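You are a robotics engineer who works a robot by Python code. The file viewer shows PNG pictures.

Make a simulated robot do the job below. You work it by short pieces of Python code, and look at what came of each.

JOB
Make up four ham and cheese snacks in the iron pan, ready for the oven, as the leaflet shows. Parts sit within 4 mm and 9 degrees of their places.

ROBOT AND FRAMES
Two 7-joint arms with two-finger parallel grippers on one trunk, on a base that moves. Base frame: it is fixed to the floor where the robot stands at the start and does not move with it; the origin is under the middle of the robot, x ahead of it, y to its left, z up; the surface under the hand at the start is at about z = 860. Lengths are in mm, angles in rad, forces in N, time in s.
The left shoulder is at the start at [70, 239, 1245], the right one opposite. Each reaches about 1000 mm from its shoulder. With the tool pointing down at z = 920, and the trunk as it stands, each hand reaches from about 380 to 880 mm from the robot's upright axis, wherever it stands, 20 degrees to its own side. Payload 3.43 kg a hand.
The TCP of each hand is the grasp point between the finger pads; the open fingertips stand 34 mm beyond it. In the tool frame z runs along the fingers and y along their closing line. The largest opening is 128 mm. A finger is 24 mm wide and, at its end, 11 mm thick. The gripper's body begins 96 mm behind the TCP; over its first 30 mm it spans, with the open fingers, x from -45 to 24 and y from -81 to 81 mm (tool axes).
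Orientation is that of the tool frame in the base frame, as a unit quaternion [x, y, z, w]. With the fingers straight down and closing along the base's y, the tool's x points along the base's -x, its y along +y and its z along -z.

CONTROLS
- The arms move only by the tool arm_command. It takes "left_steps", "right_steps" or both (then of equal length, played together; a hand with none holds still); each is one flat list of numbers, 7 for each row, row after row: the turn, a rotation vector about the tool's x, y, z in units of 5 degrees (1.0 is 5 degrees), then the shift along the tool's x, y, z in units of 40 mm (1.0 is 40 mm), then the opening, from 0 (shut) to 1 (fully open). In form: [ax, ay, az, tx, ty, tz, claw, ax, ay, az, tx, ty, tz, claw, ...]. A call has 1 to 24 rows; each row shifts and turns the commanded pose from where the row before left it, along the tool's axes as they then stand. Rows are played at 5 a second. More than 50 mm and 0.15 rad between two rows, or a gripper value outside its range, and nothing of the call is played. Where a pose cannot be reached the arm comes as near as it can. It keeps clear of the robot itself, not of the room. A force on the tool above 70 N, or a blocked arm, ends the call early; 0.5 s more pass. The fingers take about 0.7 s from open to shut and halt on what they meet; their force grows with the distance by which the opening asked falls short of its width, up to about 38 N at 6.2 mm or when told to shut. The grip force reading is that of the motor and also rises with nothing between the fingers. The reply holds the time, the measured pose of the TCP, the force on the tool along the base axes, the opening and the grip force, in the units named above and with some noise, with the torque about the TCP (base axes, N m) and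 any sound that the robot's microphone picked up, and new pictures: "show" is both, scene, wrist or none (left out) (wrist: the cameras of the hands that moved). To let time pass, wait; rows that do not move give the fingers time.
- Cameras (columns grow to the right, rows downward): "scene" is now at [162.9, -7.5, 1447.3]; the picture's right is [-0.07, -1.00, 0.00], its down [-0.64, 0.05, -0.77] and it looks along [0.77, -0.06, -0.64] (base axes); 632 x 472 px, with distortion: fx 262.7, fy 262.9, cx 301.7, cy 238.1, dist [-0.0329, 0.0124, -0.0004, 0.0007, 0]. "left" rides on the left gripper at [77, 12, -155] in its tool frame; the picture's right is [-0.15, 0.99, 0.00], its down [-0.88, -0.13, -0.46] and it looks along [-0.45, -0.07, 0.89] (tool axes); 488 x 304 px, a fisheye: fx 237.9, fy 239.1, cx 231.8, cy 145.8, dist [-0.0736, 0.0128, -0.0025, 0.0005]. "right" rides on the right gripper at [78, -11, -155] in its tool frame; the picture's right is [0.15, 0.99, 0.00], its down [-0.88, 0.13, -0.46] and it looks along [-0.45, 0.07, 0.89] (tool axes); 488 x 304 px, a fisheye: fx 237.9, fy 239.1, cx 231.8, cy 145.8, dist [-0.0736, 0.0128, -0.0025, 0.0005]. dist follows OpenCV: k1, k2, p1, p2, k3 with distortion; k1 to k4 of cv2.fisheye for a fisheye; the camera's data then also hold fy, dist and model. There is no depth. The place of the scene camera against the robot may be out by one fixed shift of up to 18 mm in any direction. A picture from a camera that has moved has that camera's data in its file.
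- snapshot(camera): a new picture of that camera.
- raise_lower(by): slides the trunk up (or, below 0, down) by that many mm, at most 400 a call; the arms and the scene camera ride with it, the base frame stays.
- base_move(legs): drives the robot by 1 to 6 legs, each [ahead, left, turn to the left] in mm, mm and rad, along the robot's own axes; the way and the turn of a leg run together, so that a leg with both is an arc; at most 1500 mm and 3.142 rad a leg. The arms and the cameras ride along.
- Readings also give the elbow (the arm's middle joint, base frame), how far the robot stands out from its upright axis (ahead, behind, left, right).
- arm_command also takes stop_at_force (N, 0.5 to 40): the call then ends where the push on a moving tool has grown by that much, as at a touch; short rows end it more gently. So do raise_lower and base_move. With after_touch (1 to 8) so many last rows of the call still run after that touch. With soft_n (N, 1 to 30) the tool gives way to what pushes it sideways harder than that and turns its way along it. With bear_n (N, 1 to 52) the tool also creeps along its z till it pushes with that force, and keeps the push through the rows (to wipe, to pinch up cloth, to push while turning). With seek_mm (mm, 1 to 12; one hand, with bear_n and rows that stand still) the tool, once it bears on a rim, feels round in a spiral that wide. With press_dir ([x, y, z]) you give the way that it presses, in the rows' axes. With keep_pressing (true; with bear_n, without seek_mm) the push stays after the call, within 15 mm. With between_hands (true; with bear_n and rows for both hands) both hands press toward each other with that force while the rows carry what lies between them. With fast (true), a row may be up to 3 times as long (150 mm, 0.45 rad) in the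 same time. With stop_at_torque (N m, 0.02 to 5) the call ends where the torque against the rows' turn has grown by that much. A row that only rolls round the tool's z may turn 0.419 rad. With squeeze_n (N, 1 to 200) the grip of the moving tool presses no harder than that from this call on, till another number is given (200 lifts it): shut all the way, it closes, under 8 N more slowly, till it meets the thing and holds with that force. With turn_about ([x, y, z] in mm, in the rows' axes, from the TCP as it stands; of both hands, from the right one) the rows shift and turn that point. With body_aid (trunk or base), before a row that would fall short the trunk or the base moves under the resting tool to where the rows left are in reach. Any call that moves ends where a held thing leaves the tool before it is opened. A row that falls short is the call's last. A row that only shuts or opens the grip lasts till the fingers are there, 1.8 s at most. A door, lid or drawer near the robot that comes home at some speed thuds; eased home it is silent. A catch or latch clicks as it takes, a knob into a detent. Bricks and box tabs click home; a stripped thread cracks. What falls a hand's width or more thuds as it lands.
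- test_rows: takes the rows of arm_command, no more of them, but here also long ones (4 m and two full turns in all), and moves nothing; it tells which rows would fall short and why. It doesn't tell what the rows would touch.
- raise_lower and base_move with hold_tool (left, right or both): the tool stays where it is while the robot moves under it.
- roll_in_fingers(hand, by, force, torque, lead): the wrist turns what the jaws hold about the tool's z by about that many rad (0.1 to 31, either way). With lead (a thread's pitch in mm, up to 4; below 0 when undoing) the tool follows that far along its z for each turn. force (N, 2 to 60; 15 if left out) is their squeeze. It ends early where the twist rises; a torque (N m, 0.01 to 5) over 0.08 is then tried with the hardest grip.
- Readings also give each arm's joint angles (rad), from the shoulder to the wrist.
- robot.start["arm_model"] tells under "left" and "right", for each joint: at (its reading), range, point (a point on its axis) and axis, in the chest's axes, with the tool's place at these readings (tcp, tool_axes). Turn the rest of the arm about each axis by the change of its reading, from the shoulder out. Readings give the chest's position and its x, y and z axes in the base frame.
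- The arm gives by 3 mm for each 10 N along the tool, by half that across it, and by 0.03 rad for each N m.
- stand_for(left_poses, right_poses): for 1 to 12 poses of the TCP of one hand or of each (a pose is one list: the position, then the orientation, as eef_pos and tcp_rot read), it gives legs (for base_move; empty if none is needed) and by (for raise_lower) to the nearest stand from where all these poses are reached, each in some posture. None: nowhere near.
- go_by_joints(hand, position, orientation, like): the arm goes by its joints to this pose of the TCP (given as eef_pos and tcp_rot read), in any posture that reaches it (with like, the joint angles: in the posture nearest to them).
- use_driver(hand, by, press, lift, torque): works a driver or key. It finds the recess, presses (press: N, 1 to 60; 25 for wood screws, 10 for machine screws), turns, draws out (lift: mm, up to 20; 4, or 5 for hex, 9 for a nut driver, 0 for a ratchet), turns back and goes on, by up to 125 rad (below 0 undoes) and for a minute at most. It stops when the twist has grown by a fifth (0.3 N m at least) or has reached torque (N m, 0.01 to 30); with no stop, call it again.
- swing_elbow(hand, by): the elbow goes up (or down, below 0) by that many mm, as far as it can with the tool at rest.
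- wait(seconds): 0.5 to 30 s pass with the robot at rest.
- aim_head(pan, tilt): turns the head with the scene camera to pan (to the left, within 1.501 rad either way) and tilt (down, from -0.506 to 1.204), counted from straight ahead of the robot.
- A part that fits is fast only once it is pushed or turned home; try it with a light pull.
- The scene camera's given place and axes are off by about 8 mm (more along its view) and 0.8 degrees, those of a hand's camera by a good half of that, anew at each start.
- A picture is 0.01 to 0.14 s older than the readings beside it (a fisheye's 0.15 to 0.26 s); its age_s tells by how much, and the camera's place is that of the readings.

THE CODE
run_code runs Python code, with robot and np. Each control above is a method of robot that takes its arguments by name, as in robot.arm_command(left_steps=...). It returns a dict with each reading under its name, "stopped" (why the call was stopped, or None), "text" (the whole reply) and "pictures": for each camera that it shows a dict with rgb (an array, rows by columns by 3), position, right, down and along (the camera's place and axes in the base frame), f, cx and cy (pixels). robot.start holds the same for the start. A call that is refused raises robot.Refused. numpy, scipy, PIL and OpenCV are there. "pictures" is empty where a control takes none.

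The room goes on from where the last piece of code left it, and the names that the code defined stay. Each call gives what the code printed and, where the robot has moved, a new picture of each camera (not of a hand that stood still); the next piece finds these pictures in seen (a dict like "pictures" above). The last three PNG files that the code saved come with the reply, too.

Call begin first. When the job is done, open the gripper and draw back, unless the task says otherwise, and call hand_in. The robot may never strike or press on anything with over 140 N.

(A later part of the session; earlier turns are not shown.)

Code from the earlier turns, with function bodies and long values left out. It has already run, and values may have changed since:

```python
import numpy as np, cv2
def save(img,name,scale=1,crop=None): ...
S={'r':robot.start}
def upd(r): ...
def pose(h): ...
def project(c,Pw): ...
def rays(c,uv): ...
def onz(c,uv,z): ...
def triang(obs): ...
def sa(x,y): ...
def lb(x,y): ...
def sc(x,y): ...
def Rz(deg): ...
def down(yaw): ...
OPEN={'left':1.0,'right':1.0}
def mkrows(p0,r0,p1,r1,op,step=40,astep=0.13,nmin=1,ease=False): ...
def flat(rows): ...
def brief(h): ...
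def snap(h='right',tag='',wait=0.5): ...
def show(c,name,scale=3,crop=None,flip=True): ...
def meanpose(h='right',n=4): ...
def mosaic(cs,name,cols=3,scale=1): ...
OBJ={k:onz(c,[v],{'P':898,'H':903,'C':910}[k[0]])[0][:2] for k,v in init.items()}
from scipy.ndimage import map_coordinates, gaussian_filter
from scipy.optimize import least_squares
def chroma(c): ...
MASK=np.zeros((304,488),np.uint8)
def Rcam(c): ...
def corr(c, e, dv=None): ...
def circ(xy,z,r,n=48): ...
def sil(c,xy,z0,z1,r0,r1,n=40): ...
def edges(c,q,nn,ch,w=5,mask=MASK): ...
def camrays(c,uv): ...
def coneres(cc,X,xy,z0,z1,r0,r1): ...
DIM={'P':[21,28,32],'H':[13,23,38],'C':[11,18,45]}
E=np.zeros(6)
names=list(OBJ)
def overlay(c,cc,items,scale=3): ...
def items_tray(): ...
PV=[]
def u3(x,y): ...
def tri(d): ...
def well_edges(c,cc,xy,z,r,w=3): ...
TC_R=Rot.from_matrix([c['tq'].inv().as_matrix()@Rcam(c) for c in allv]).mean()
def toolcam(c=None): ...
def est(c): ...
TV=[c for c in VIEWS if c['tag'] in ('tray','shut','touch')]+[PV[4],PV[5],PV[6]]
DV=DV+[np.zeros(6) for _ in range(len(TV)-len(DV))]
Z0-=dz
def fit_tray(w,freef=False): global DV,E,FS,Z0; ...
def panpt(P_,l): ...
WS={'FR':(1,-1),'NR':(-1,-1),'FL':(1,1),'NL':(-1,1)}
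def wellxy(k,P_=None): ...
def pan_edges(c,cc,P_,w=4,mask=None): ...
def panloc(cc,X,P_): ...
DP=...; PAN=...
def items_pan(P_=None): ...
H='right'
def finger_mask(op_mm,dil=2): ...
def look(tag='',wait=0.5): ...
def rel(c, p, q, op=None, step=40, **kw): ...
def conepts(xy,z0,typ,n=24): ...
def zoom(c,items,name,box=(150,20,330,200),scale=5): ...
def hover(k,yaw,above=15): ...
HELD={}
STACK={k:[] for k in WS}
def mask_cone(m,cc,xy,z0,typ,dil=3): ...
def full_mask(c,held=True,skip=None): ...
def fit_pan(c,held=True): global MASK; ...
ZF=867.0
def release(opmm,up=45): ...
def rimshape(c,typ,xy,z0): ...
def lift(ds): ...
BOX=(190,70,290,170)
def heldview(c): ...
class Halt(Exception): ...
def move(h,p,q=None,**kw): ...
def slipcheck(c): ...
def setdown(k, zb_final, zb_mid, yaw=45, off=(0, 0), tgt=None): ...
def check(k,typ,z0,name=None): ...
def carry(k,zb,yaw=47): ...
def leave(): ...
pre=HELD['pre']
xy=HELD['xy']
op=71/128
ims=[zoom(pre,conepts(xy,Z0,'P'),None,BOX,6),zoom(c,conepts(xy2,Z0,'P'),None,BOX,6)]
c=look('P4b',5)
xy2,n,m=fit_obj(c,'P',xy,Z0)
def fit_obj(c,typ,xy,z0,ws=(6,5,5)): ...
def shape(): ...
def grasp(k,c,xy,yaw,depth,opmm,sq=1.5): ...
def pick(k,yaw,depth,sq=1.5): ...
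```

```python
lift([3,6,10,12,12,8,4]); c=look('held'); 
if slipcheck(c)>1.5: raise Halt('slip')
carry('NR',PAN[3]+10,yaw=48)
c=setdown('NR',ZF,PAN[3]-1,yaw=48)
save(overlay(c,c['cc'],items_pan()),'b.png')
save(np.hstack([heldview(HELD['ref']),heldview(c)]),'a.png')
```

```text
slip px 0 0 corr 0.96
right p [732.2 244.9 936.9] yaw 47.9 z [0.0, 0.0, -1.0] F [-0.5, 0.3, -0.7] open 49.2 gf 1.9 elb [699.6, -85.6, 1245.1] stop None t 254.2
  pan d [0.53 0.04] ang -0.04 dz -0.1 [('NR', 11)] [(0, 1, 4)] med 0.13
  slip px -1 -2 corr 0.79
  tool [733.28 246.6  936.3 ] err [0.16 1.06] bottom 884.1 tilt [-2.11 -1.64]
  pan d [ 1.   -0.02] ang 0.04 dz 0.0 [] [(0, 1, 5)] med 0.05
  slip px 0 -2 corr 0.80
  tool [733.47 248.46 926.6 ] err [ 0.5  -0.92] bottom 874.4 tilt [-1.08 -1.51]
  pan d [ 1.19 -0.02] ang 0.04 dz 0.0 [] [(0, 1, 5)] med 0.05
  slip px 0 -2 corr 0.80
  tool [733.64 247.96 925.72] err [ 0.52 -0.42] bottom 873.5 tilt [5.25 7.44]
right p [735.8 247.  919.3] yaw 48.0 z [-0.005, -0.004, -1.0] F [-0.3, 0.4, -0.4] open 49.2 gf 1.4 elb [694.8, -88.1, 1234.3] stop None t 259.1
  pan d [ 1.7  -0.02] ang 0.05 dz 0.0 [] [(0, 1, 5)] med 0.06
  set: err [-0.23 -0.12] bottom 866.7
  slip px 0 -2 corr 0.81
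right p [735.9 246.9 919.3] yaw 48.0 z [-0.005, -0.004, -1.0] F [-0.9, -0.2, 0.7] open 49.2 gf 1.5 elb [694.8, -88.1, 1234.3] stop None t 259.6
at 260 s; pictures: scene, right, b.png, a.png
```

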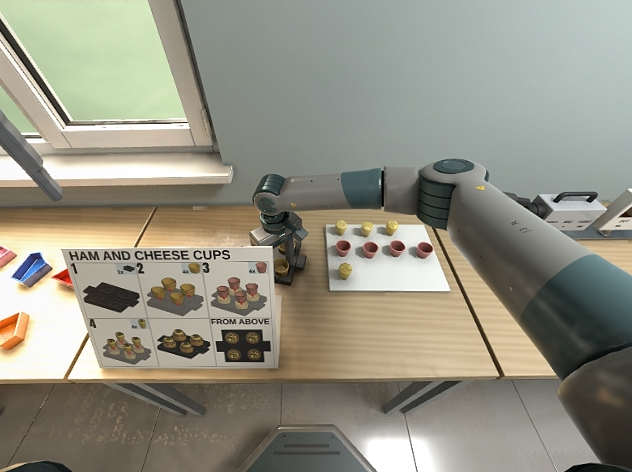

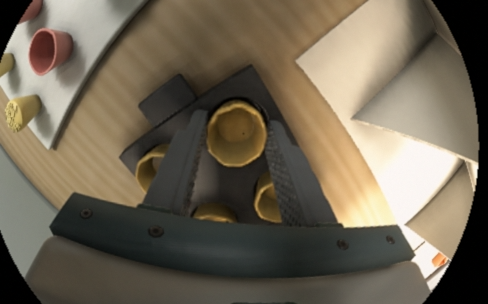

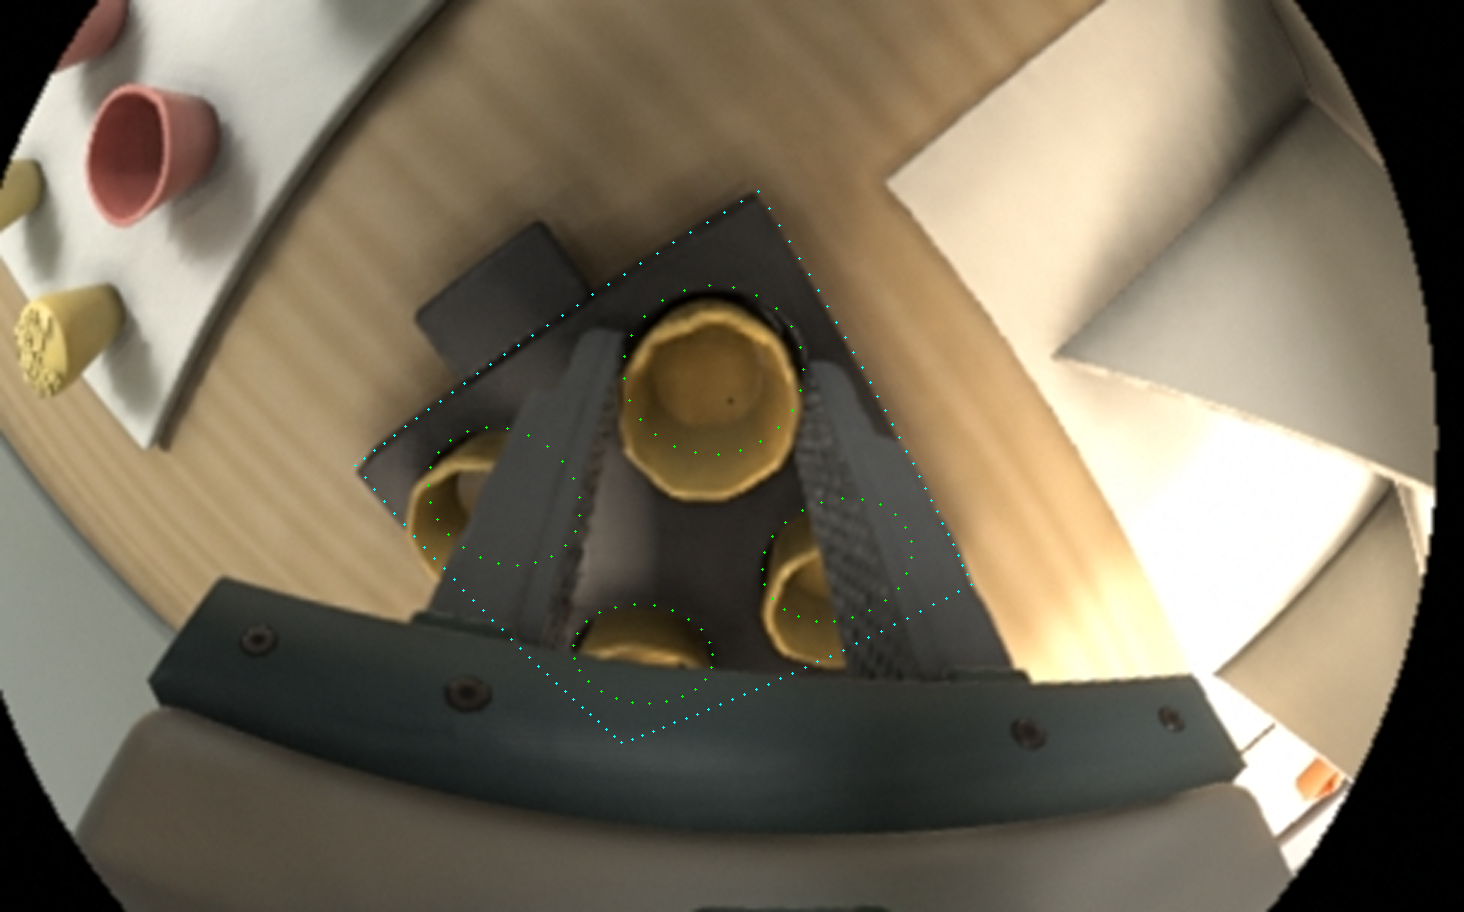

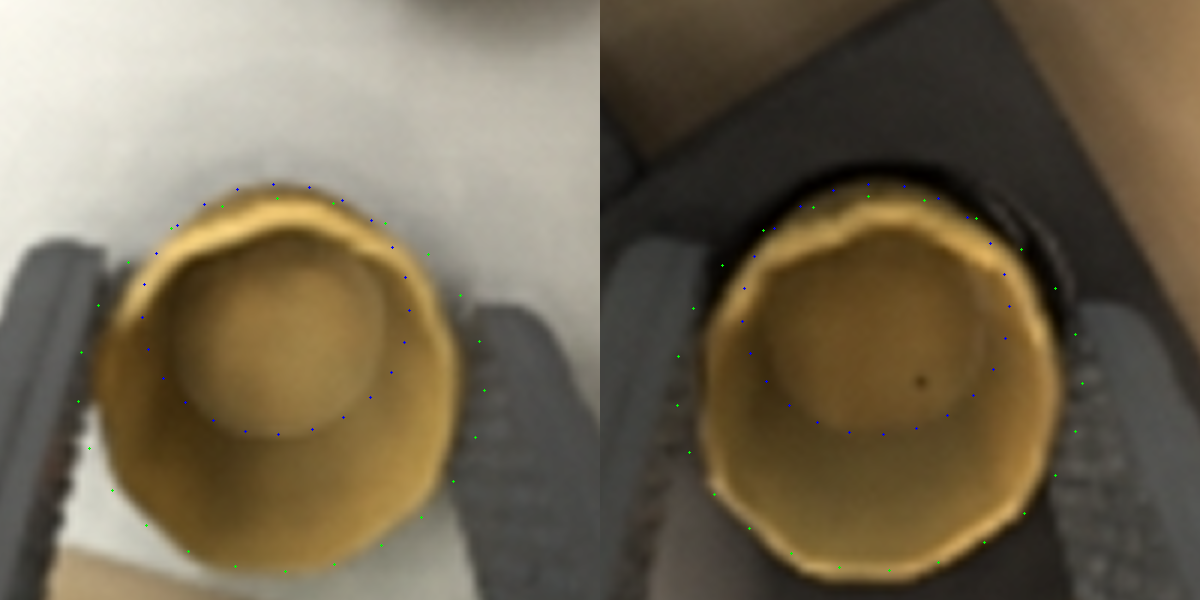

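```python
release(66,45); STACK['NR'].append(('P',wellxy('NR'),ZF))
im=check('NR','P',ZF,'a.png')
def survey(typ,z0,poses=(((825,335,1000),45),((850,300,1000),10),((835,240,1010),-25))):
    out=[]; res={k:[] for k in WS}
    p,_=pose(H); move(H,(p[0],p[1],990),step=20)
    for p,y in poses:
        move(H,p,down(y),op=1.0,astep=0.14)
        c=look('survey'); P_=fit_pan(c,False); items=items_pan(P_)
        for k in WS:
            w=wellxy(k,P_); uv=project(c['cc'],[(*w,z0+20)])[0]
            if uv[1]<12: continue
            try: xy,n,m=fit_obj(c,typ,w,z0)
            except Exception as e: continue
            if n>36: res[k].append(xy-w); print('  ',k,xy-w,n,round(m,2),shape())
            items+=conepts(xy,z0,typ)
        out.append(overlay(c,c['cc'],items,3)[0:600,350:1150])
    print({k:np.mean(v,0) for k,v in res.items() if v})
    save(np.hstack(out[:2]),'b.png')
    return res
move(H,(800,250,985),down(45))
RP=survey('P',ZF)
```

```text
right p [736.1 246.9 919.3] yaw 48.0 z [-0.006, -0.007, -1.0] F [0.7, 0.5, 0.7] open 66.6 gf 0.1 elb [694.8, -88.1, 1234.3] stop None t 260.8
  pan d [ 1.58 -0.02] ang 0.04 dz 0.0 [] [(0, 1, 3)] med 0.05
part-well [1.25 0.27] 72 0.24277259005915974
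  dr -0.16 shift [ 0.   -0.03] oval 0.89 long axis 53 72
  pan d [ 0.05 -0.56] ang 0.08 dz 0.4 [] [(0, 1, 31), (0, -1, 16), (1, 1, 5), (1, -1, 10)] med 0.09
   FR [0.4  0.18] 72 0.19 dr 0.23 oval 0.27 long 50
   FL [ 0.04 -0.16] 66 0.23 dr 0.42 oval 0.15 long -75
   NL [1.43 0.43] 59 0.16 dr 0.55 oval 0.07 long 10
  pan d [-0.67  0.71] ang 0.18 dz -0.2 [] [(0, 1, 27), (1, 1, 7), (1, -1, 5)] med 0.09
   FR [0.37 0.35] 72 0.24 dr 0.19 oval 0.20 long 40
   FL [-0.12 -0.14] 66 0.23 dr 0.47 oval 0.06 long -72
   NL [1.94 0.65] 44 0.14 dr 0.30 oval 0.26 long -52
  pan d [-0.95 -0.26] ang -0.00 dz -0.0 [] [(0, 1, 21), (1, -1, 26)] med 0.06
   FR [0.01 0.19] 70 0.19 dr 0.28 oval 0.15 long 70
   NR [3.15 0.58] 48 0.22 dr -0.23 oval 0.74 long 39
   FL [-0.63 -0.29] 57 0.19 dr 0.43 oval 0.35 long 68
{'FR': array([0.26, 0.24]), 'NR': array([3.15, 0.58]), 'FL': array([-0.24, -0.19]), 'NL': array([1.68, 0.54])}
at 271 s; pictures: scene, right, a.png, b.png
```

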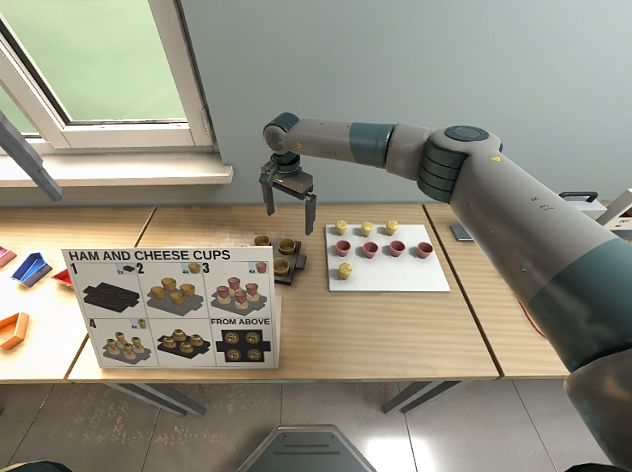

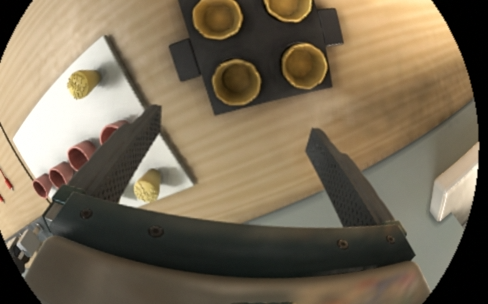

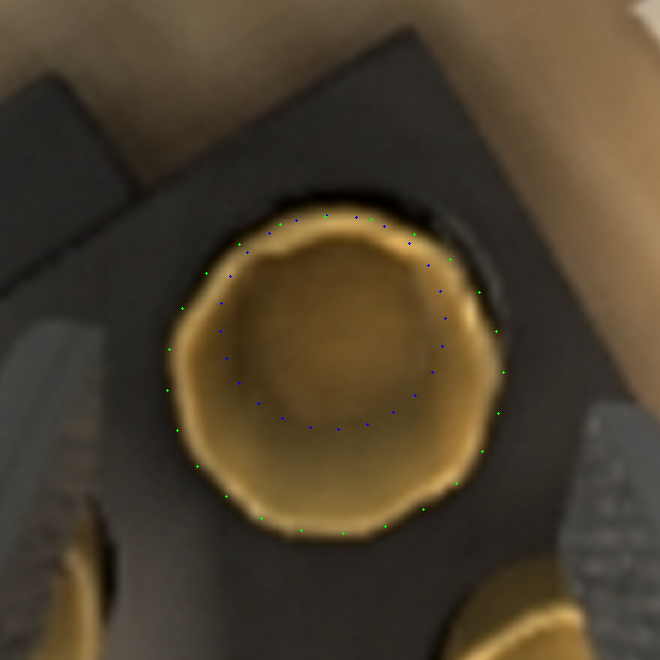

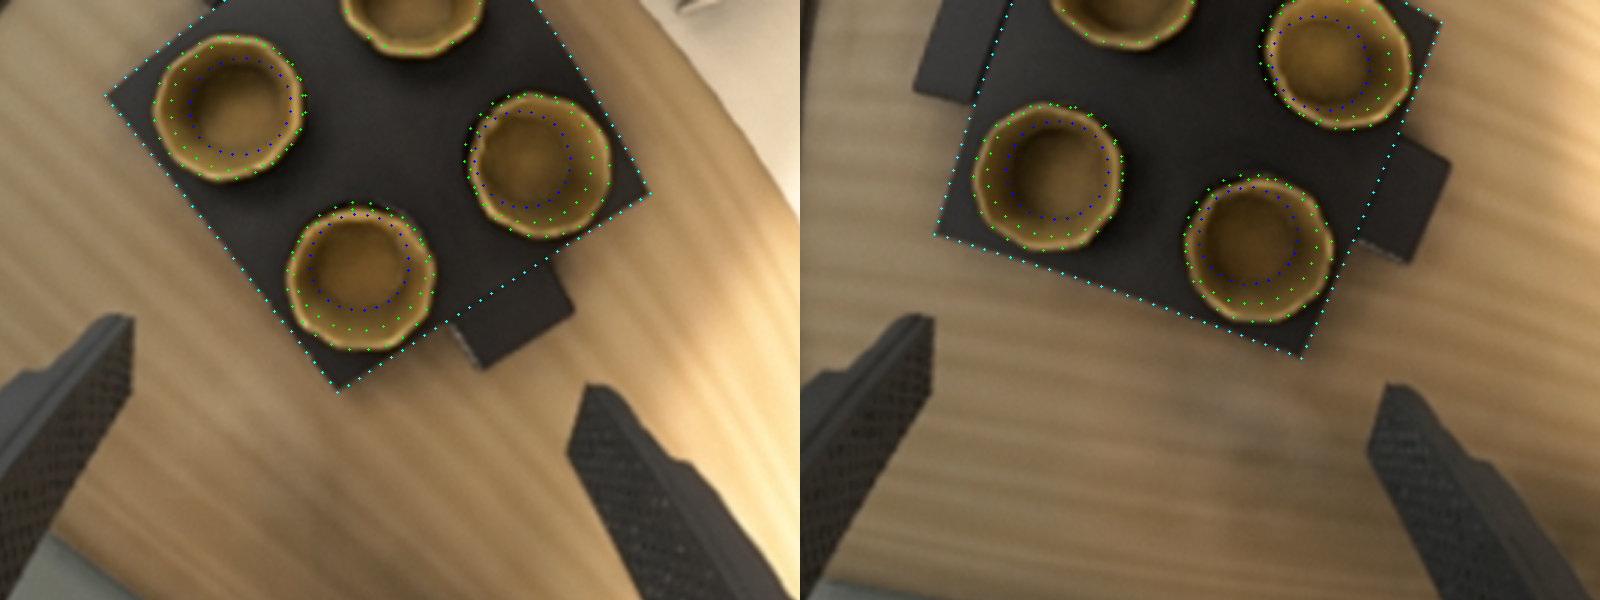

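```python
def ring(yaws=(45,-45,-135,-200),z=1005):
    p,_=pose(H)
    if p[2]<975: move(H,(p[0],p[1],990),step=20)
    vs=[]
    for y in yaws:
        d=np.array([np.cos(np.radians(y)),np.sin(np.radians(y))])
        move(H,(*(PAN[:2]+[6,0]+8*d),z),down(y),op=1.0,astep=0.145)
        vs.append(look('ring'))
    return vs
RV=ring(); brief(H)
mosaic(RV,'a.png',2,1.6)
```

```text
right p [ 772.8  289.6 1005.1] yaw 160.1 z [-0.008, 0.001, -1.0] F [-0.3, -0.5, -0.2] open 127.8 gf 0.1 elb [691.1, -42.6, 1256.2] stop None t 284.4
at 284 s; pictures: scene, right, a.png
```

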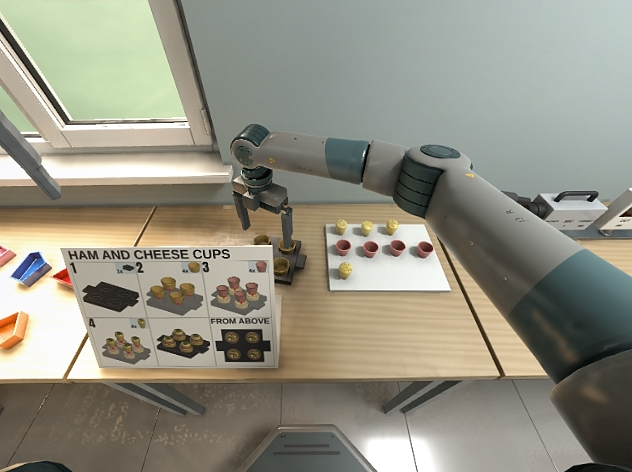

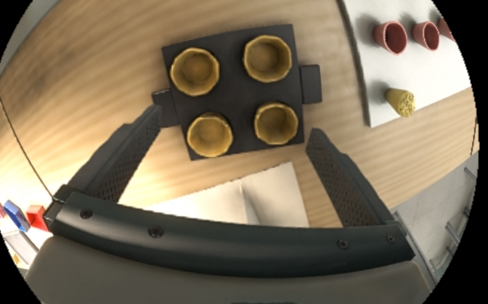

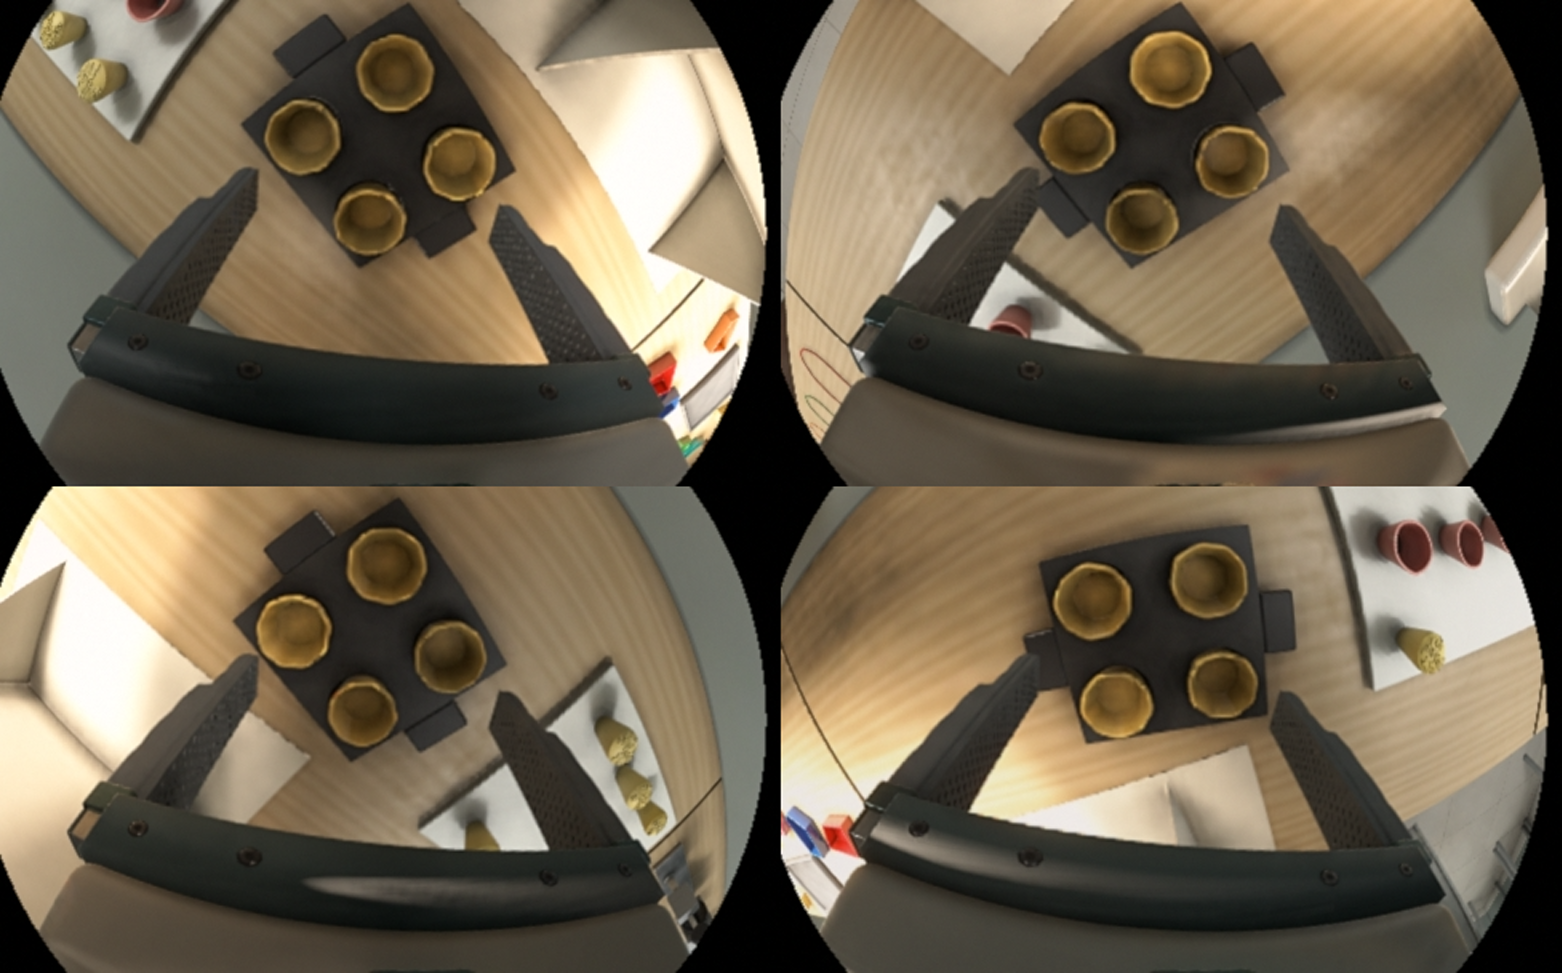

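```python
def unroll():
    for y in (-100,0): move(H,(800,280,1005),down(y),astep=0.145)
    move(H,(800,270,1005),down(35))
unroll()
def bundle(vs,typ,z0,init=None,fit_E=False):
    r0,r1,h=DIM[typ]; ks=list(WS)
    Q=PAN.copy(); C={k:np.r_[wellxy(k) if init is None else init[k],z0+h,r1] for k in ks}; D=np.zeros((len(vs),6)); dE=np.zeros(2)
    def cams(D,dE): return [corr(c['cc'],np.r_[0,0,0,TC_R.inv().apply([dE[0],dE[1],0])],D[i]) for i,c in enumerate(vs)]
    for w in (5,4,3):
        cs=cams(D,dE); oe=[];oc=[]
        for i,c in enumerate(vs):
            m=full_mask(c,False)
            oe+=[(i,ax,sg,camrays(c,e)) for ax,sg,e in pan_edges(c,cs[i],Q,w,m)]
            for k in ks:
                q=project(cs[i],circ(C[k][:2],C[k][2],C[k][3],60)); ctr=q.mean(0); nn=(q-ctr)/np.linalg.norm(q-ctr,axis=1)[:,None]
                # only where the rim is the outline
                v=circ(C[k][:2],0,1,60)[:,:2]-C[k][:2]; sl=((cs[i]['position'][:2]-C[k][:2])@v.T-r1)/(cs[i]['position'][2]-C[k][2])
                ok=sl<(r1-r0)/h-0.04
                e=EDGE[typ](c,q[ok],nn[ok],w)
                if len(e)>8: oc.append((i,k,camrays(c,e)))
        def f(x):
            Q_=PAN.copy(); Q_[:4]=x[:4]; C_=dict(zip(ks,x[4:20].reshape(4,4))); dE_=x[20:22]; D_=x[22:].reshape(-1,6); cs=cams(D_,dE_); res=[]
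            for i,ax,sg,X in oe:
                l,sc_=panloc(cs[i],X,Q_); res.append(sc_*(sg*l[:,ax]-Q_[4+ax]))
            for i,k,X in oc:
                cx,cy,cz,cr=C_[k]; res.append(0.7*coneres(cs[i],X,(cx,cy),cz,cz,cr,cr)*230/(cs[i]['position'][2]-cz))
            return np.r_[np.concatenate(res),(D_[:,:3]/0.002).ravel()*0.5,D_[:,3:].ravel()*0.5,dE_*(0.3 if fit_E else 30)]
        s=least_squares(f,np.r_[Q[:4],np.ravel([C[k] for k in ks]),dE,D.ravel()],loss='soft_l1',f_scale=0.5,x_scale='jac',max_nfev=20)
        x=s.x; Q[:4]=x[:4]; C=dict(zip(ks,x[4:20].reshape(4,4))); dE=x[20:22]; D=x[22:].reshape(-1,6)
    print('pan',Q[:2],'%.2f'%np.degrees(Q[2]),'z %.1f'%Q[3],'dE',dE,'med %.2f'%np.median(np.abs(s.fun)))
    for k in ks: print(k,'xy',C[k][:2],'off',C[k][:2]-wellxy(k,Q),'top %.1f (over pan %.1f) r %.1f'%(C[k][2],C[k][2]-Q[3],C[k][3]),sum(len(o[2]) for o in oc if o[1]==k))
    cs=cams(D,dE)
    ims=[overlay(c,cs[i],items_pan(Q)[:1]+[(circ(C[k][:2],C[k][2],C[k][3],24),(0,255,0)) for k in ks],4)[0:720,560:1340] for i,c in enumerate(vs)]
    mosaic(ims,'a.png',2)
    return Q,C
EDGE={'P':lambda c,q,nn,w:edges(c,q,nn,'Y',w,c['mask'])}
Q,CP=bundle(RV,'P',ZF,fit_E=True)
Q,CP=bundle(RV,'P',ZF)
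```

```text
pan [774.23 286.77] -1.02 z 874.5 dE [0.19 0.46] med 0.15
FR xy [814.7  245.66] off [0.77 0.03] top 892.0 (over pan 17.5) r 27.5 186
NR xy [735.53 247.8 ] off [2.44 0.72] top 892.9 (over pan 18.4) r 26.8 194
FL xy [815.85 327.51] off [0.48 1.05] top 892.5 (over pan 18.0) r 27.5 182
NL xy [735.21 329.37] off [0.67 1.46] top 892.3 (over pan 17.8) r 27.6 165
pan [774.17 286.77] -1.02 z 874.5 dE [0. 0.] med 0.15
FR xy [814.64 245.67] off [0.77 0.03] top 892.0 (over pan 17.5) r 27.5 186
NR xy [735.48 247.8 ] off [2.44 0.72] top 892.9 (over pan 18.4) r 26.8 194
FL xy [815.78 327.52] off [0.48 1.05] top 892.5 (over pan 18.0) r 27.5 182
NL xy [735.15 329.36] off [0.67 1.46] top 892.3 (over pan 17.8) r 27.6 165
at 293 s; pictures: scene, right, a.png
```

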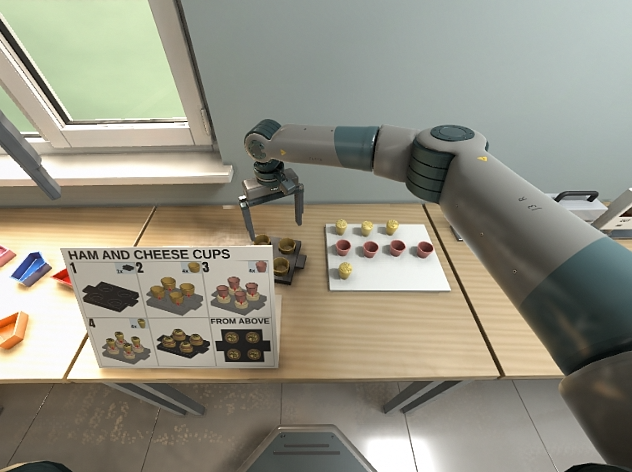

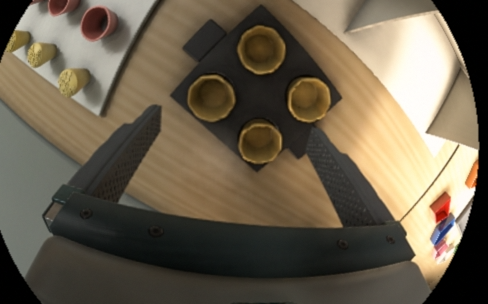

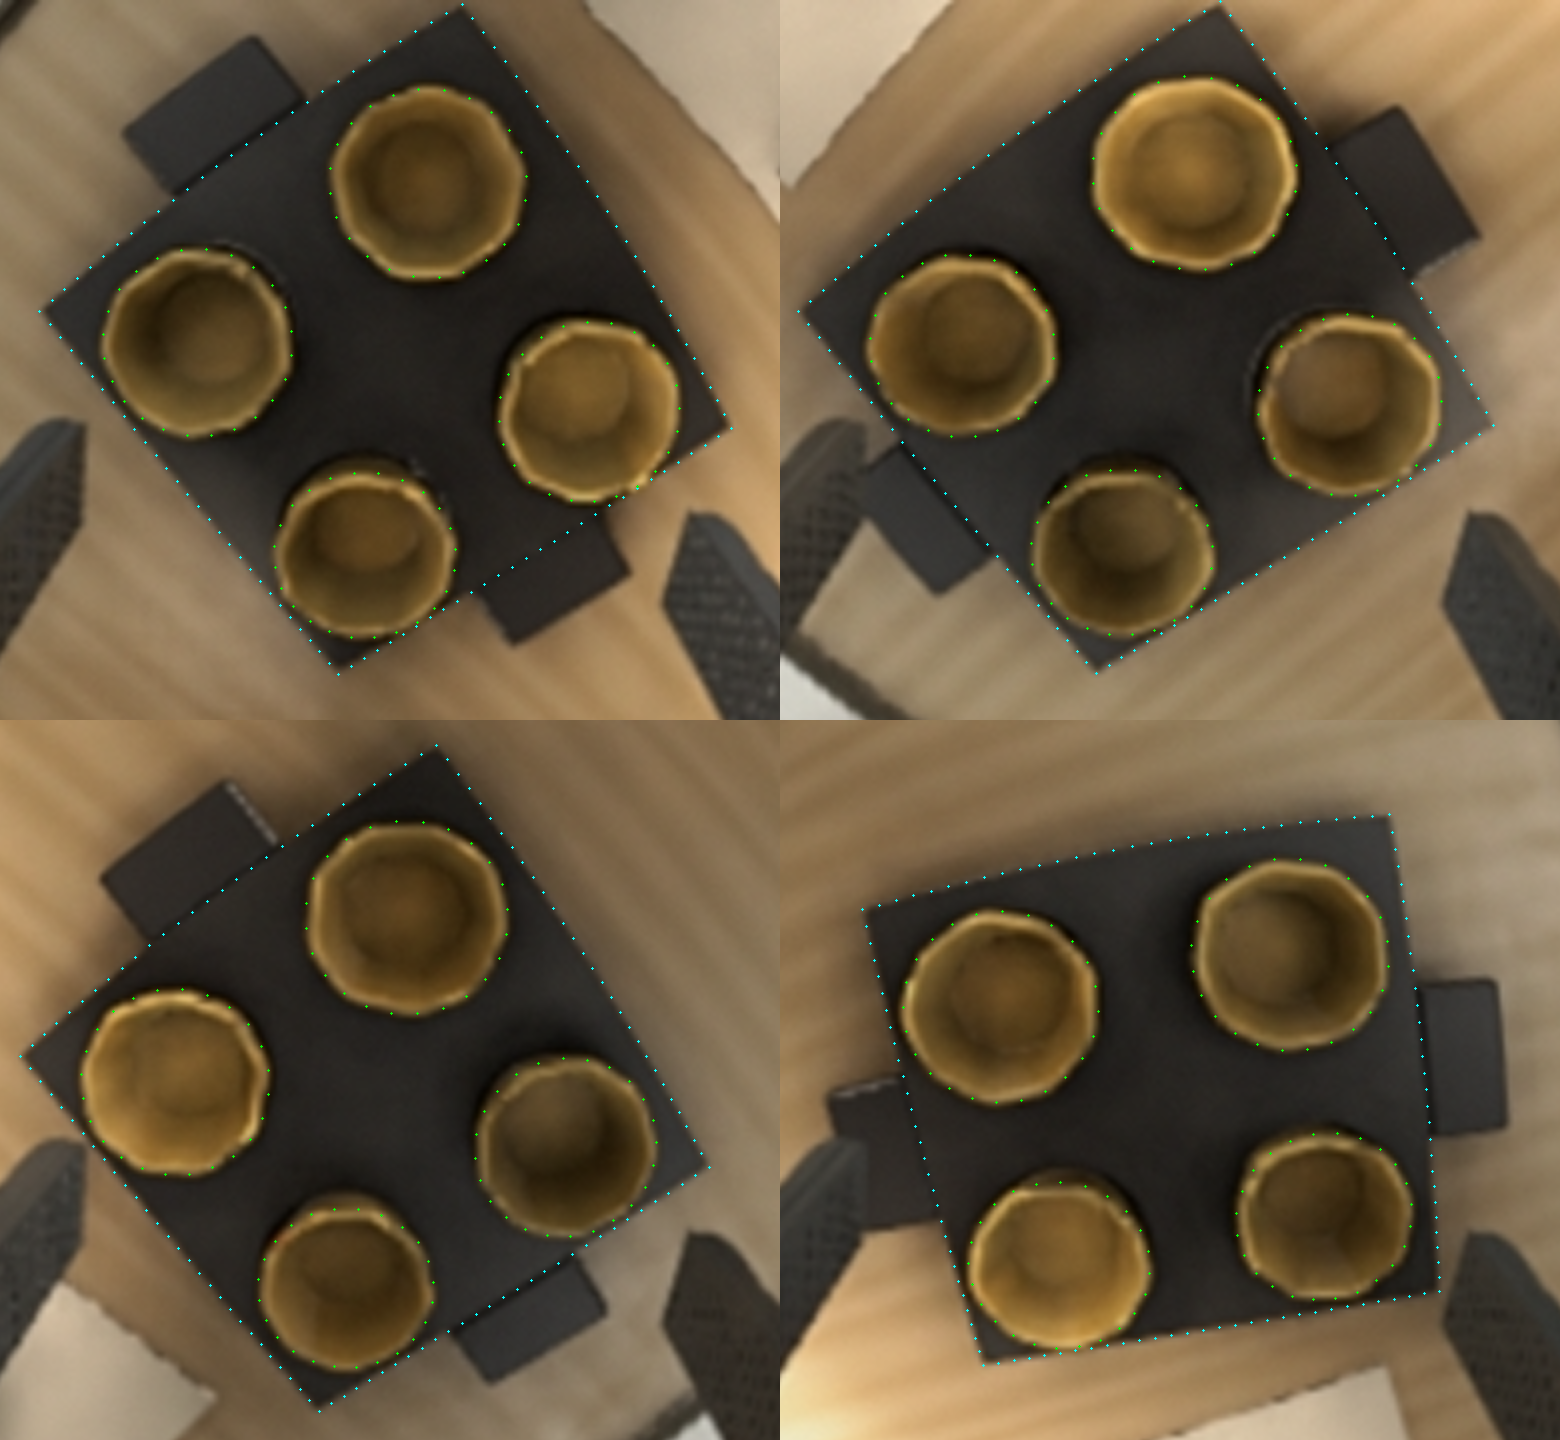

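```python
def rimfit(views,cams_,typ,xy,ztop):
    r0,r1,h=DIM[typ]; x=np.r_[xy,ztop,r1]
    for w in (4,3):
        oc=[]
        for c,cc in zip(views,cams_):
            q=project(cc,circ(x[:2],x[2],x[3],60)); ctr=q.mean(0)
            if np.linalg.norm(ctr-[232,146])>170: continue
            nn=(q-ctr)/np.linalg.norm(q-ctr,axis=1)[:,None]
            v=circ(x[:2],0,1,60)[:,:2]-x[:2]; sl=((cc['position'][:2]-x[:2])@v.T-r1)/(cc['position'][2]-x[2]); ok=sl<(r1-r0)/h-0.04
            e=edges(c,q[ok],nn[ok],'R' if typ=='H' else 'Y',w,c['mask'])
            if len(e)>8: oc.append((cc,camrays(c,e)))
        s=least_squares(lambda x:np.concatenate([coneres(cc,X,x[:2],x[2],x[2],x[3],x[3])*230/(cc['position'][2]-x[2]) for cc,X in oc]),x,loss='soft_l1',f_scale=0.5); x=s.x
    return x
TC=[corr(c,E,d) for c,d in zip(TV,DV)]
for k in names: 
    x=rimfit(TV,TC,k[0],OBJ[k],Z0+DIM[k[0]][2]); print(k,x,'h %.1f'%(x[2]-Z0))
# well floor
pcs=[corr(c,E,np.r_[0,0,0,DP[i]]) for i,c in enumerate(PV)]
best=[]
for zf in np.arange(858,873,1.0):
    for rf in np.arange(20,25.1,0.5):
        sc_=0
        for c,cc in zip(PV,pcs):
            L=np.log(chroma(c)['L']+3)
            for k in WS:
                w=wellxy(k); a=circ(w,zf,rf-0.7,40); b=circ(w,zf,rf+0.7,40)
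                ua=project(cc,a); ub=project(cc,b); vis=np.linalg.norm(onz(cc,ub,PAN[3])[:,:2]-w,axis=1)<PAN[7]-1.5
                vis&=(ua[:,1]>2)&(ua[:,1]<200)&(ub[:,1]>2); vis[vis]&=MASK[ua[vis,1].astype(int),ua[vis,0].astype(int)]==0
                sc_+=np.sum((map_coordinates(L,ua[vis][:,::-1].T,order=1)-map_coordinates(L,ub[vis][:,::-1].T,order=1)))
        best.append((round(sc_,1),zf,rf))
print(sorted(best)[::-1][:8])
```

```text
P1 [757.9  -21.03 902.4   26.75] h 29.7
P2 [ 776.99 -100.41  902.77   26.61] h 30.1
P3 [ 784.39 -181.76  901.57   26.62] h 28.9
P4 [ 943.24 -144.86  901.84   26.62] h 29.1
H1 [830.71  74.06 905.72  23.1 ] h 33.0
H2 [838.03  -7.46 905.95  23.09] h 33.3
H3 [857.05 -87.05 906.2   22.96] h 33.5
H4 [ 864.44 -168.51  906.28   22.9 ] h 33.6
C1 [773.08  60.73 914.48  18.11] h 41.8
C2 [911.12  87.03 914.9   18.06] h 42.2
C3 [918.53   5.72 914.47  17.96] h 41.8
C4 [937.56 -74.02 914.72  18.23] h 42.0
[(np.float64(85.0), np.float64(871.0), np.float64(21.0)), (np.float64(84.5), np.float64(872.0), np.float64(21.0)), (np.float64(84.1), np.float64(870.0), np.float64(21.0)), (np.float64(82.3), np.float64(871.0), np.float64(21.5)), (np.float64(82.1), np.float64(872.0), np.float64(20.5)), (np.float64(81.7), np.float64(870.0), np.float64(21.5)), (np.float64(81.2), np.float64(871.0), np.float64(20.5)), (np.float64(80.7), np.float64(872.0), np.float64(21.5))]
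at 293 s; pictures: none, as the robot has not moved
```

```python
ZF=863.3; ZT=860.7
PAN[:3]=(PAN[:3]+Q[:3])/2
for k in WS: STACK[k]=[('P',CP[k][:2],ZF)]
def pan_edges2(c,cc,P_,w,mask):
    L=chroma(c)['L']; out=[]; s=np.arange(-w-1,w+1.01,0.25)
    for ax,sg in((0,1),(0,-1),(1,1),(1,-1)):
        t=np.arange(-72,73,2.5)
        if ax==1: t=t[np.abs(t)>33]
        l=np.zeros((len(t),2)); l[:,ax]=sg*P_[4+ax]; l[:,1-ax]=t
        l2=l.copy(); l2[:,ax]+=sg; l3=l.copy(); l3[:,1-ax]+=1
        low=np.dot(cc['position']-panpt(P_,l)[0],panpt(P_,l2)[0]-panpt(P_,l)[0])>0
        Q_=P_.copy(); dz=(ZT-874.4) if low else 0; Q_[3]+=dz
        q=project(cc,panpt(Q_,l)); tt=project(cc,panpt(Q_,l3))-q; nn=np.stack([tt[:,1],-tt[:,0]],1); nn/=np.linalg.norm(nn,axis=1)[:,None]
        nn*=np.sign(np.sum(nn*(project(cc,panpt(Q_,l2))-q),1))[:,None]; e=[]
        for p,n in zip(q,nn):
            pts=p+s[:,None]*n
            if pts[:,0].min()<2 or pts[:,0].max()>485 or pts[:,1].min()<1 or pts[:,1].max()>302: continue
            if mask[pts[:,1].astype(int),pts[:,0].astype(int)].any(): continue
            v=map_coordinates(L,[pts[:,1],pts[:,0]],order=1); g=v[8:]-v[:-8]; i=np.argmax(g)
            if i in(0,len(g)-1) or g[i]<10 or v[0]>100: continue
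            gg=np.clip(g-0.6*g[i],0,None); gg[np.abs(np.arange(len(g))-i)>6]=0
            e.append(p+(gg@s[4:-4]/gg.sum())*n)
        if len(e)>2: out.append((ax,sg,dz,np.array(e)))
    return out
def fit_pan(c,held=True,quiet=False):
    cc=c['cc']; m=full_mask(c,held); P_=PAN.copy()
    for w in (4,3):
        oe=[(ax,sg,dz,camrays(c,e)) for ax,sg,dz,e in pan_edges2(c,cc,P_,w,m)]
        def f(x):
            res=[np.zeros(0)]
            for ax,sg,dz,X in oe:
                Q_=P_.copy(); Q_[:4]=x; Q_[3]+=dz
                l,sc_=panloc(cc,X,Q_); res.append(sc_*(sg*l[:,ax]-Q_[4+ax]))
            return np.r_[np.concatenate(res),(x[:2]-PAN[:2])*0.5,(x[2]-PAN[2])/0.002,(x[3]-PAN[3])*2.5]
        s=least_squares(f,P_[:4],loss='soft_l1',f_scale=0.7,x_scale='jac'); P_[:4]=s.x
    if not quiet: print('  pan d',P_[:2]-PAN[:2],'ang %.2f dz %.1f'%(np.degrees(P_[2]-PAN[2]),P_[3]-PAN[3]),[(a,b,int(d),len(X)) for a,b,d,X in oe],'med %.2f'%np.median(np.abs(s.fun)))
    return P_
for c in RV: fit_pan(c,False)
ztop=ZF+29.5
move(H,(*CP['NR'][:2],985),down(48),op=68/128)
move(H,(*CP['NR'][:2],ztop+34+12),down(48),step=20)
c=look('NR'); P_=fit_pan(c,False); xy,n,m=fit_obj(c,'P',CP['NR'][:2],ZF); print('cup',xy,'off',xy-wellxy('NR',P_),shape(),'tool',c['p'])
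save(overlay(c,c['cc'],items_pan(P_)+conepts(xy,ZF,'P')),'a.png')
```

```text
pan d [ 0.59 -0.48] ang -0.02 dz -0.1 [(0, 1, 0, 30), (0, -1, 0, 54), (1, 1, 0, 4), (1, -1, 0, 29)] med 0.08
  pan d [ 0.35 -0.61] ang -0.01 dz 0.2 [(0, 1, 0, 22), (0, -1, 0, 57), (1, 1, 0, 19), (1, -1, 0, 11)] med 0.16
  pan d [-0.34 -0.09] ang 0.01 dz 0.1 [(0, 1, 0, 46), (0, -1, 0, 35), (1, 1, 0, 31), (1, -1, 0, 7)] med 0.10
  pan d [-0.45  0.14] ang 0.06 dz 0.1 [(0, 1, 0, 58), (0, -1, 0, 24), (1, 1, 0, 12), (1, -1, 0, 11)] med 0.20
  pan d [ 0.01 -0.3 ] ang -0.02 dz 0.2 [(0, 1, 0, 4), (0, -1, 0, 24), (1, -1, -13, 31)] med 0.13
cup [735.57 248.1 ] off [2.59 1.05] dr -0.02 oval 1.06 long 51 tool [733.37 248.43 938.7 ]
at 297 s; pictures: scene, right, a.png
```

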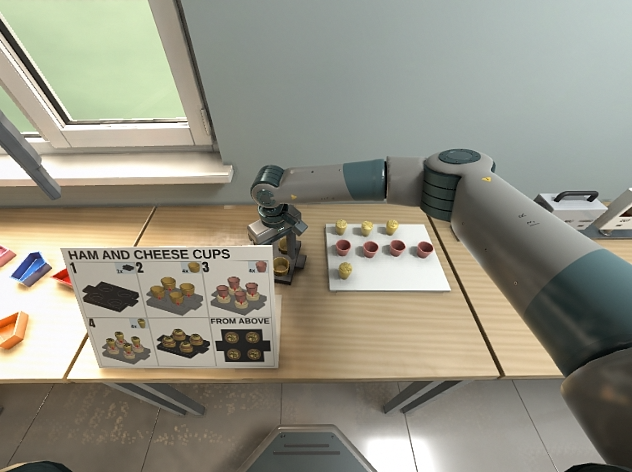

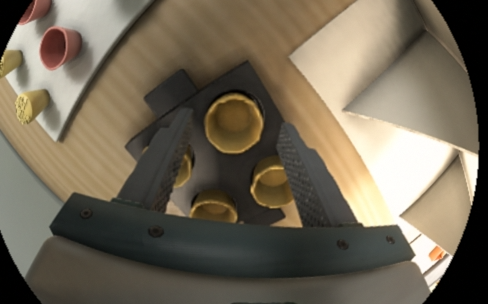

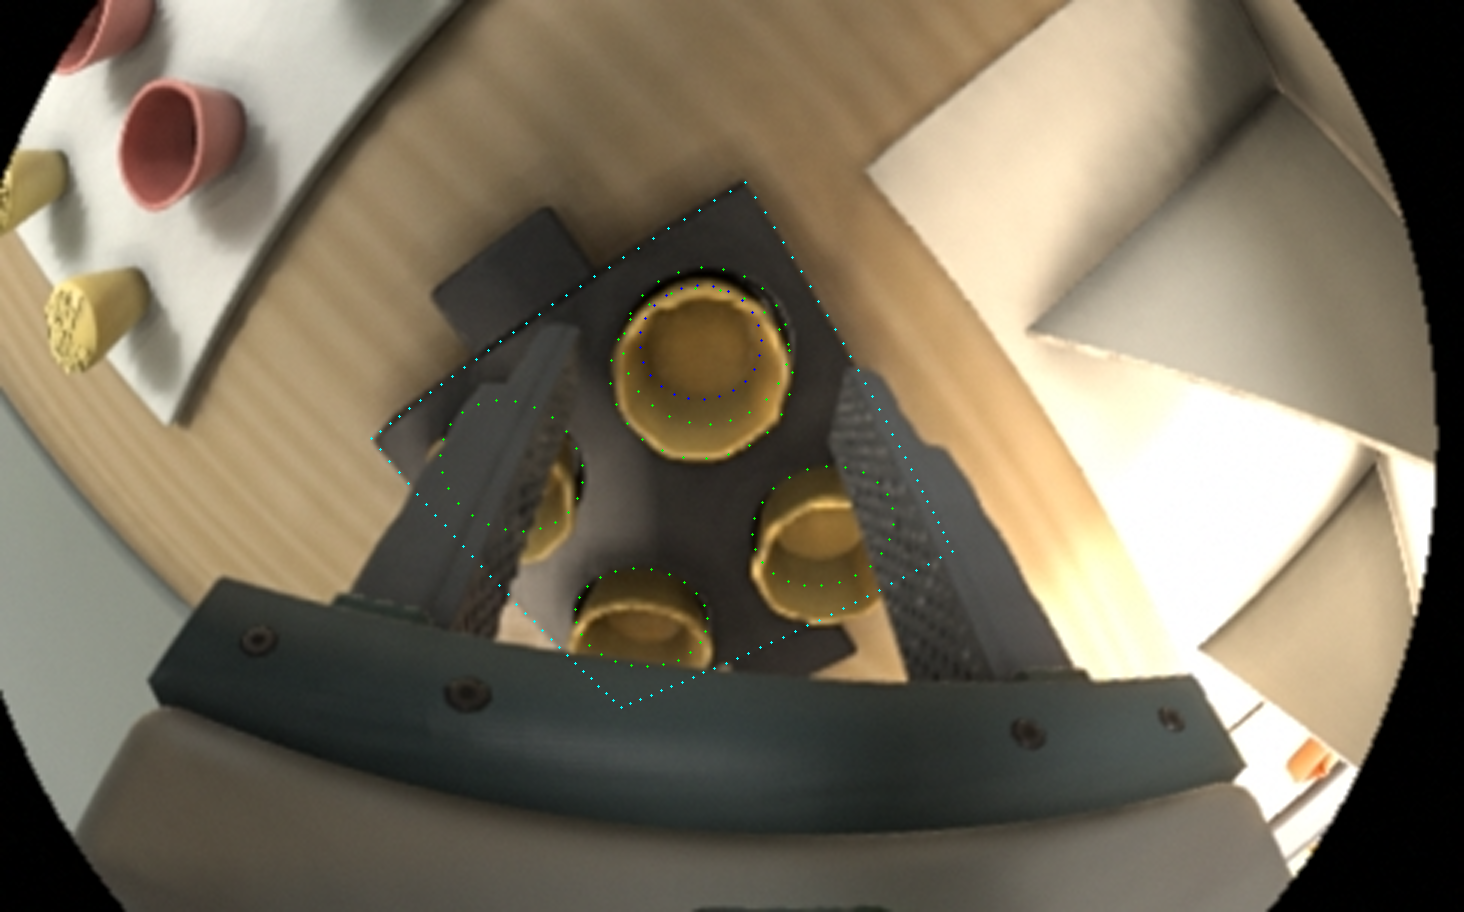

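```python
zt=ztop+34-10
rel(c,(*xy,zt),down(48),step=8)
for i in range(3):
    c=look('NR'); xy,n,m=fit_obj(c,'P',xy,ZF); err=np.r_[xy,zt]-c['p']; print(' low',xy,err)
    if np.linalg.norm(err[:2])<0.9 and abs(err[2])<1.5: break
    if i<2: rel(c,(*xy,zt),down(48))
P_=fit_pan(c,False); print('off',xy-wellxy('NR',P_))
HELD.clear(); HELD.update(k='NR',typ='P',zb=c['p'][2]-ZF); e0=err[:2].copy()
OPEN[H]=0.0
upd(robot.arm_command(right_steps=flat([[0]*7]*3),squeeze_n=1.5,show='none')); upd(robot.wait(seconds=0.5)); brief(H)
c=look('grip'); HELD['ref']=c
ex=np.array([np.cos(np.radians(48)),np.sin(np.radians(48))]); hx=(e0@ex)*ex   # the cup's offset along the pads stays
lift([1,1]); 
for i in range(3):
    c=look('shift'); P_=fit_pan(c); err=wellxy('NR',P_)-hx-c['p'][:2]; print('err',err,'bottom %.1f'%(c['p'][2]-HELD['zb'])); slipcheck(c)
    if np.linalg.norm(err)<0.7: break
    rel(c,(*(c['p'][:2]+err),ZF+2+HELD['zb']),down(48),step=2)
rel(c,(*(c['p'][:2]+err),ZF+0.3+HELD['zb']),down(48),step=2) if np.linalg.norm(err)<0.7 else lift([-1,-0.7])
c=look('set'); P_=fit_pan(c); print('err',wellxy('NR',P_)-hx-c['p'][:2],'bottom %.1f'%(c['p'][2]-HELD['zb'])); brief(H)
release(66,25)
im=check('NR','P',ZF,'a.png')
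```

```text
low [737.01 249.33] [ 0.82  0.47 -0.34]
 low [736.96 249.09] [-0.46  0.72  0.01]
  pan d [ 0.99 -0.14] ang -0.01 dz 1.5 [(0, 1, 0, 4), (0, -1, 0, 21), (1, -1, -13, 31)] med 0.09
off [2.99 1.9 ]
right p [736.8 248.1 917.6] yaw 48.1 z [-0.002, -0.001, -1.0] F [-0.7, -0.7, -0.5] open 49.2 gf 1.5 elb [694.9, -81.8, 1232.4] stop None t 302.4
  pan d [ 0.54 -0.08] ang -0.01 dz 0.1 [(0, 1, 0, 6), (0, -1, 0, 24), (1, -1, -13, 31)] med 0.09
err [-3.2  -1.48] bottom 863.6
  slip px 0 0 corr 0.99
  pan d [ 0.48 -0.82] ang -0.00 dz 1.4 [(0, 1, 0, 6), (0, -1, 0, 20), (1, -1, -13, 31)] med 0.06
err [-0.42  0.45] bottom 867.1
  slip px 0 0 corr 0.98
  pan d [0.72 0.32] ang -0.03 dz 0.2 [(0, 1, 0, 5), (0, -1, -13, 21), (1, -1, -13, 31)] med 0.09
err [0.45 0.31] bottom 862.7
right p [732.5 246.6 917.3] yaw 47.9 z [0.002, 0.001, -1.0] F [-0.3, 0.3, 0.4] open 49.2 gf 1.7 elb [694.4, -82.4, 1235.4] stop None t 307.3
right p [732.6 246.6 917.2] yaw 48.0 z [0.001, -0.002, -1.0] F [-0.7, 0.3, -0.3] open 66.5 gf 0.1 elb [694.6, -85.3, 1230.5] stop None t 308.4
  pan d [ 0.69 -0.48] ang -0.01 dz 0.7 [(0, 1, 0, 5), (0, -1, -13, 26), (1, -1, -13, 29)] med 0.10
part-well [-0.76 -0.38] 67 0.1642661828876838
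  dr 0.11 shift [ 0.04 -0.03] oval 0.98 long axis 54 71
at 310 s; pictures: scene, right, a.png
```

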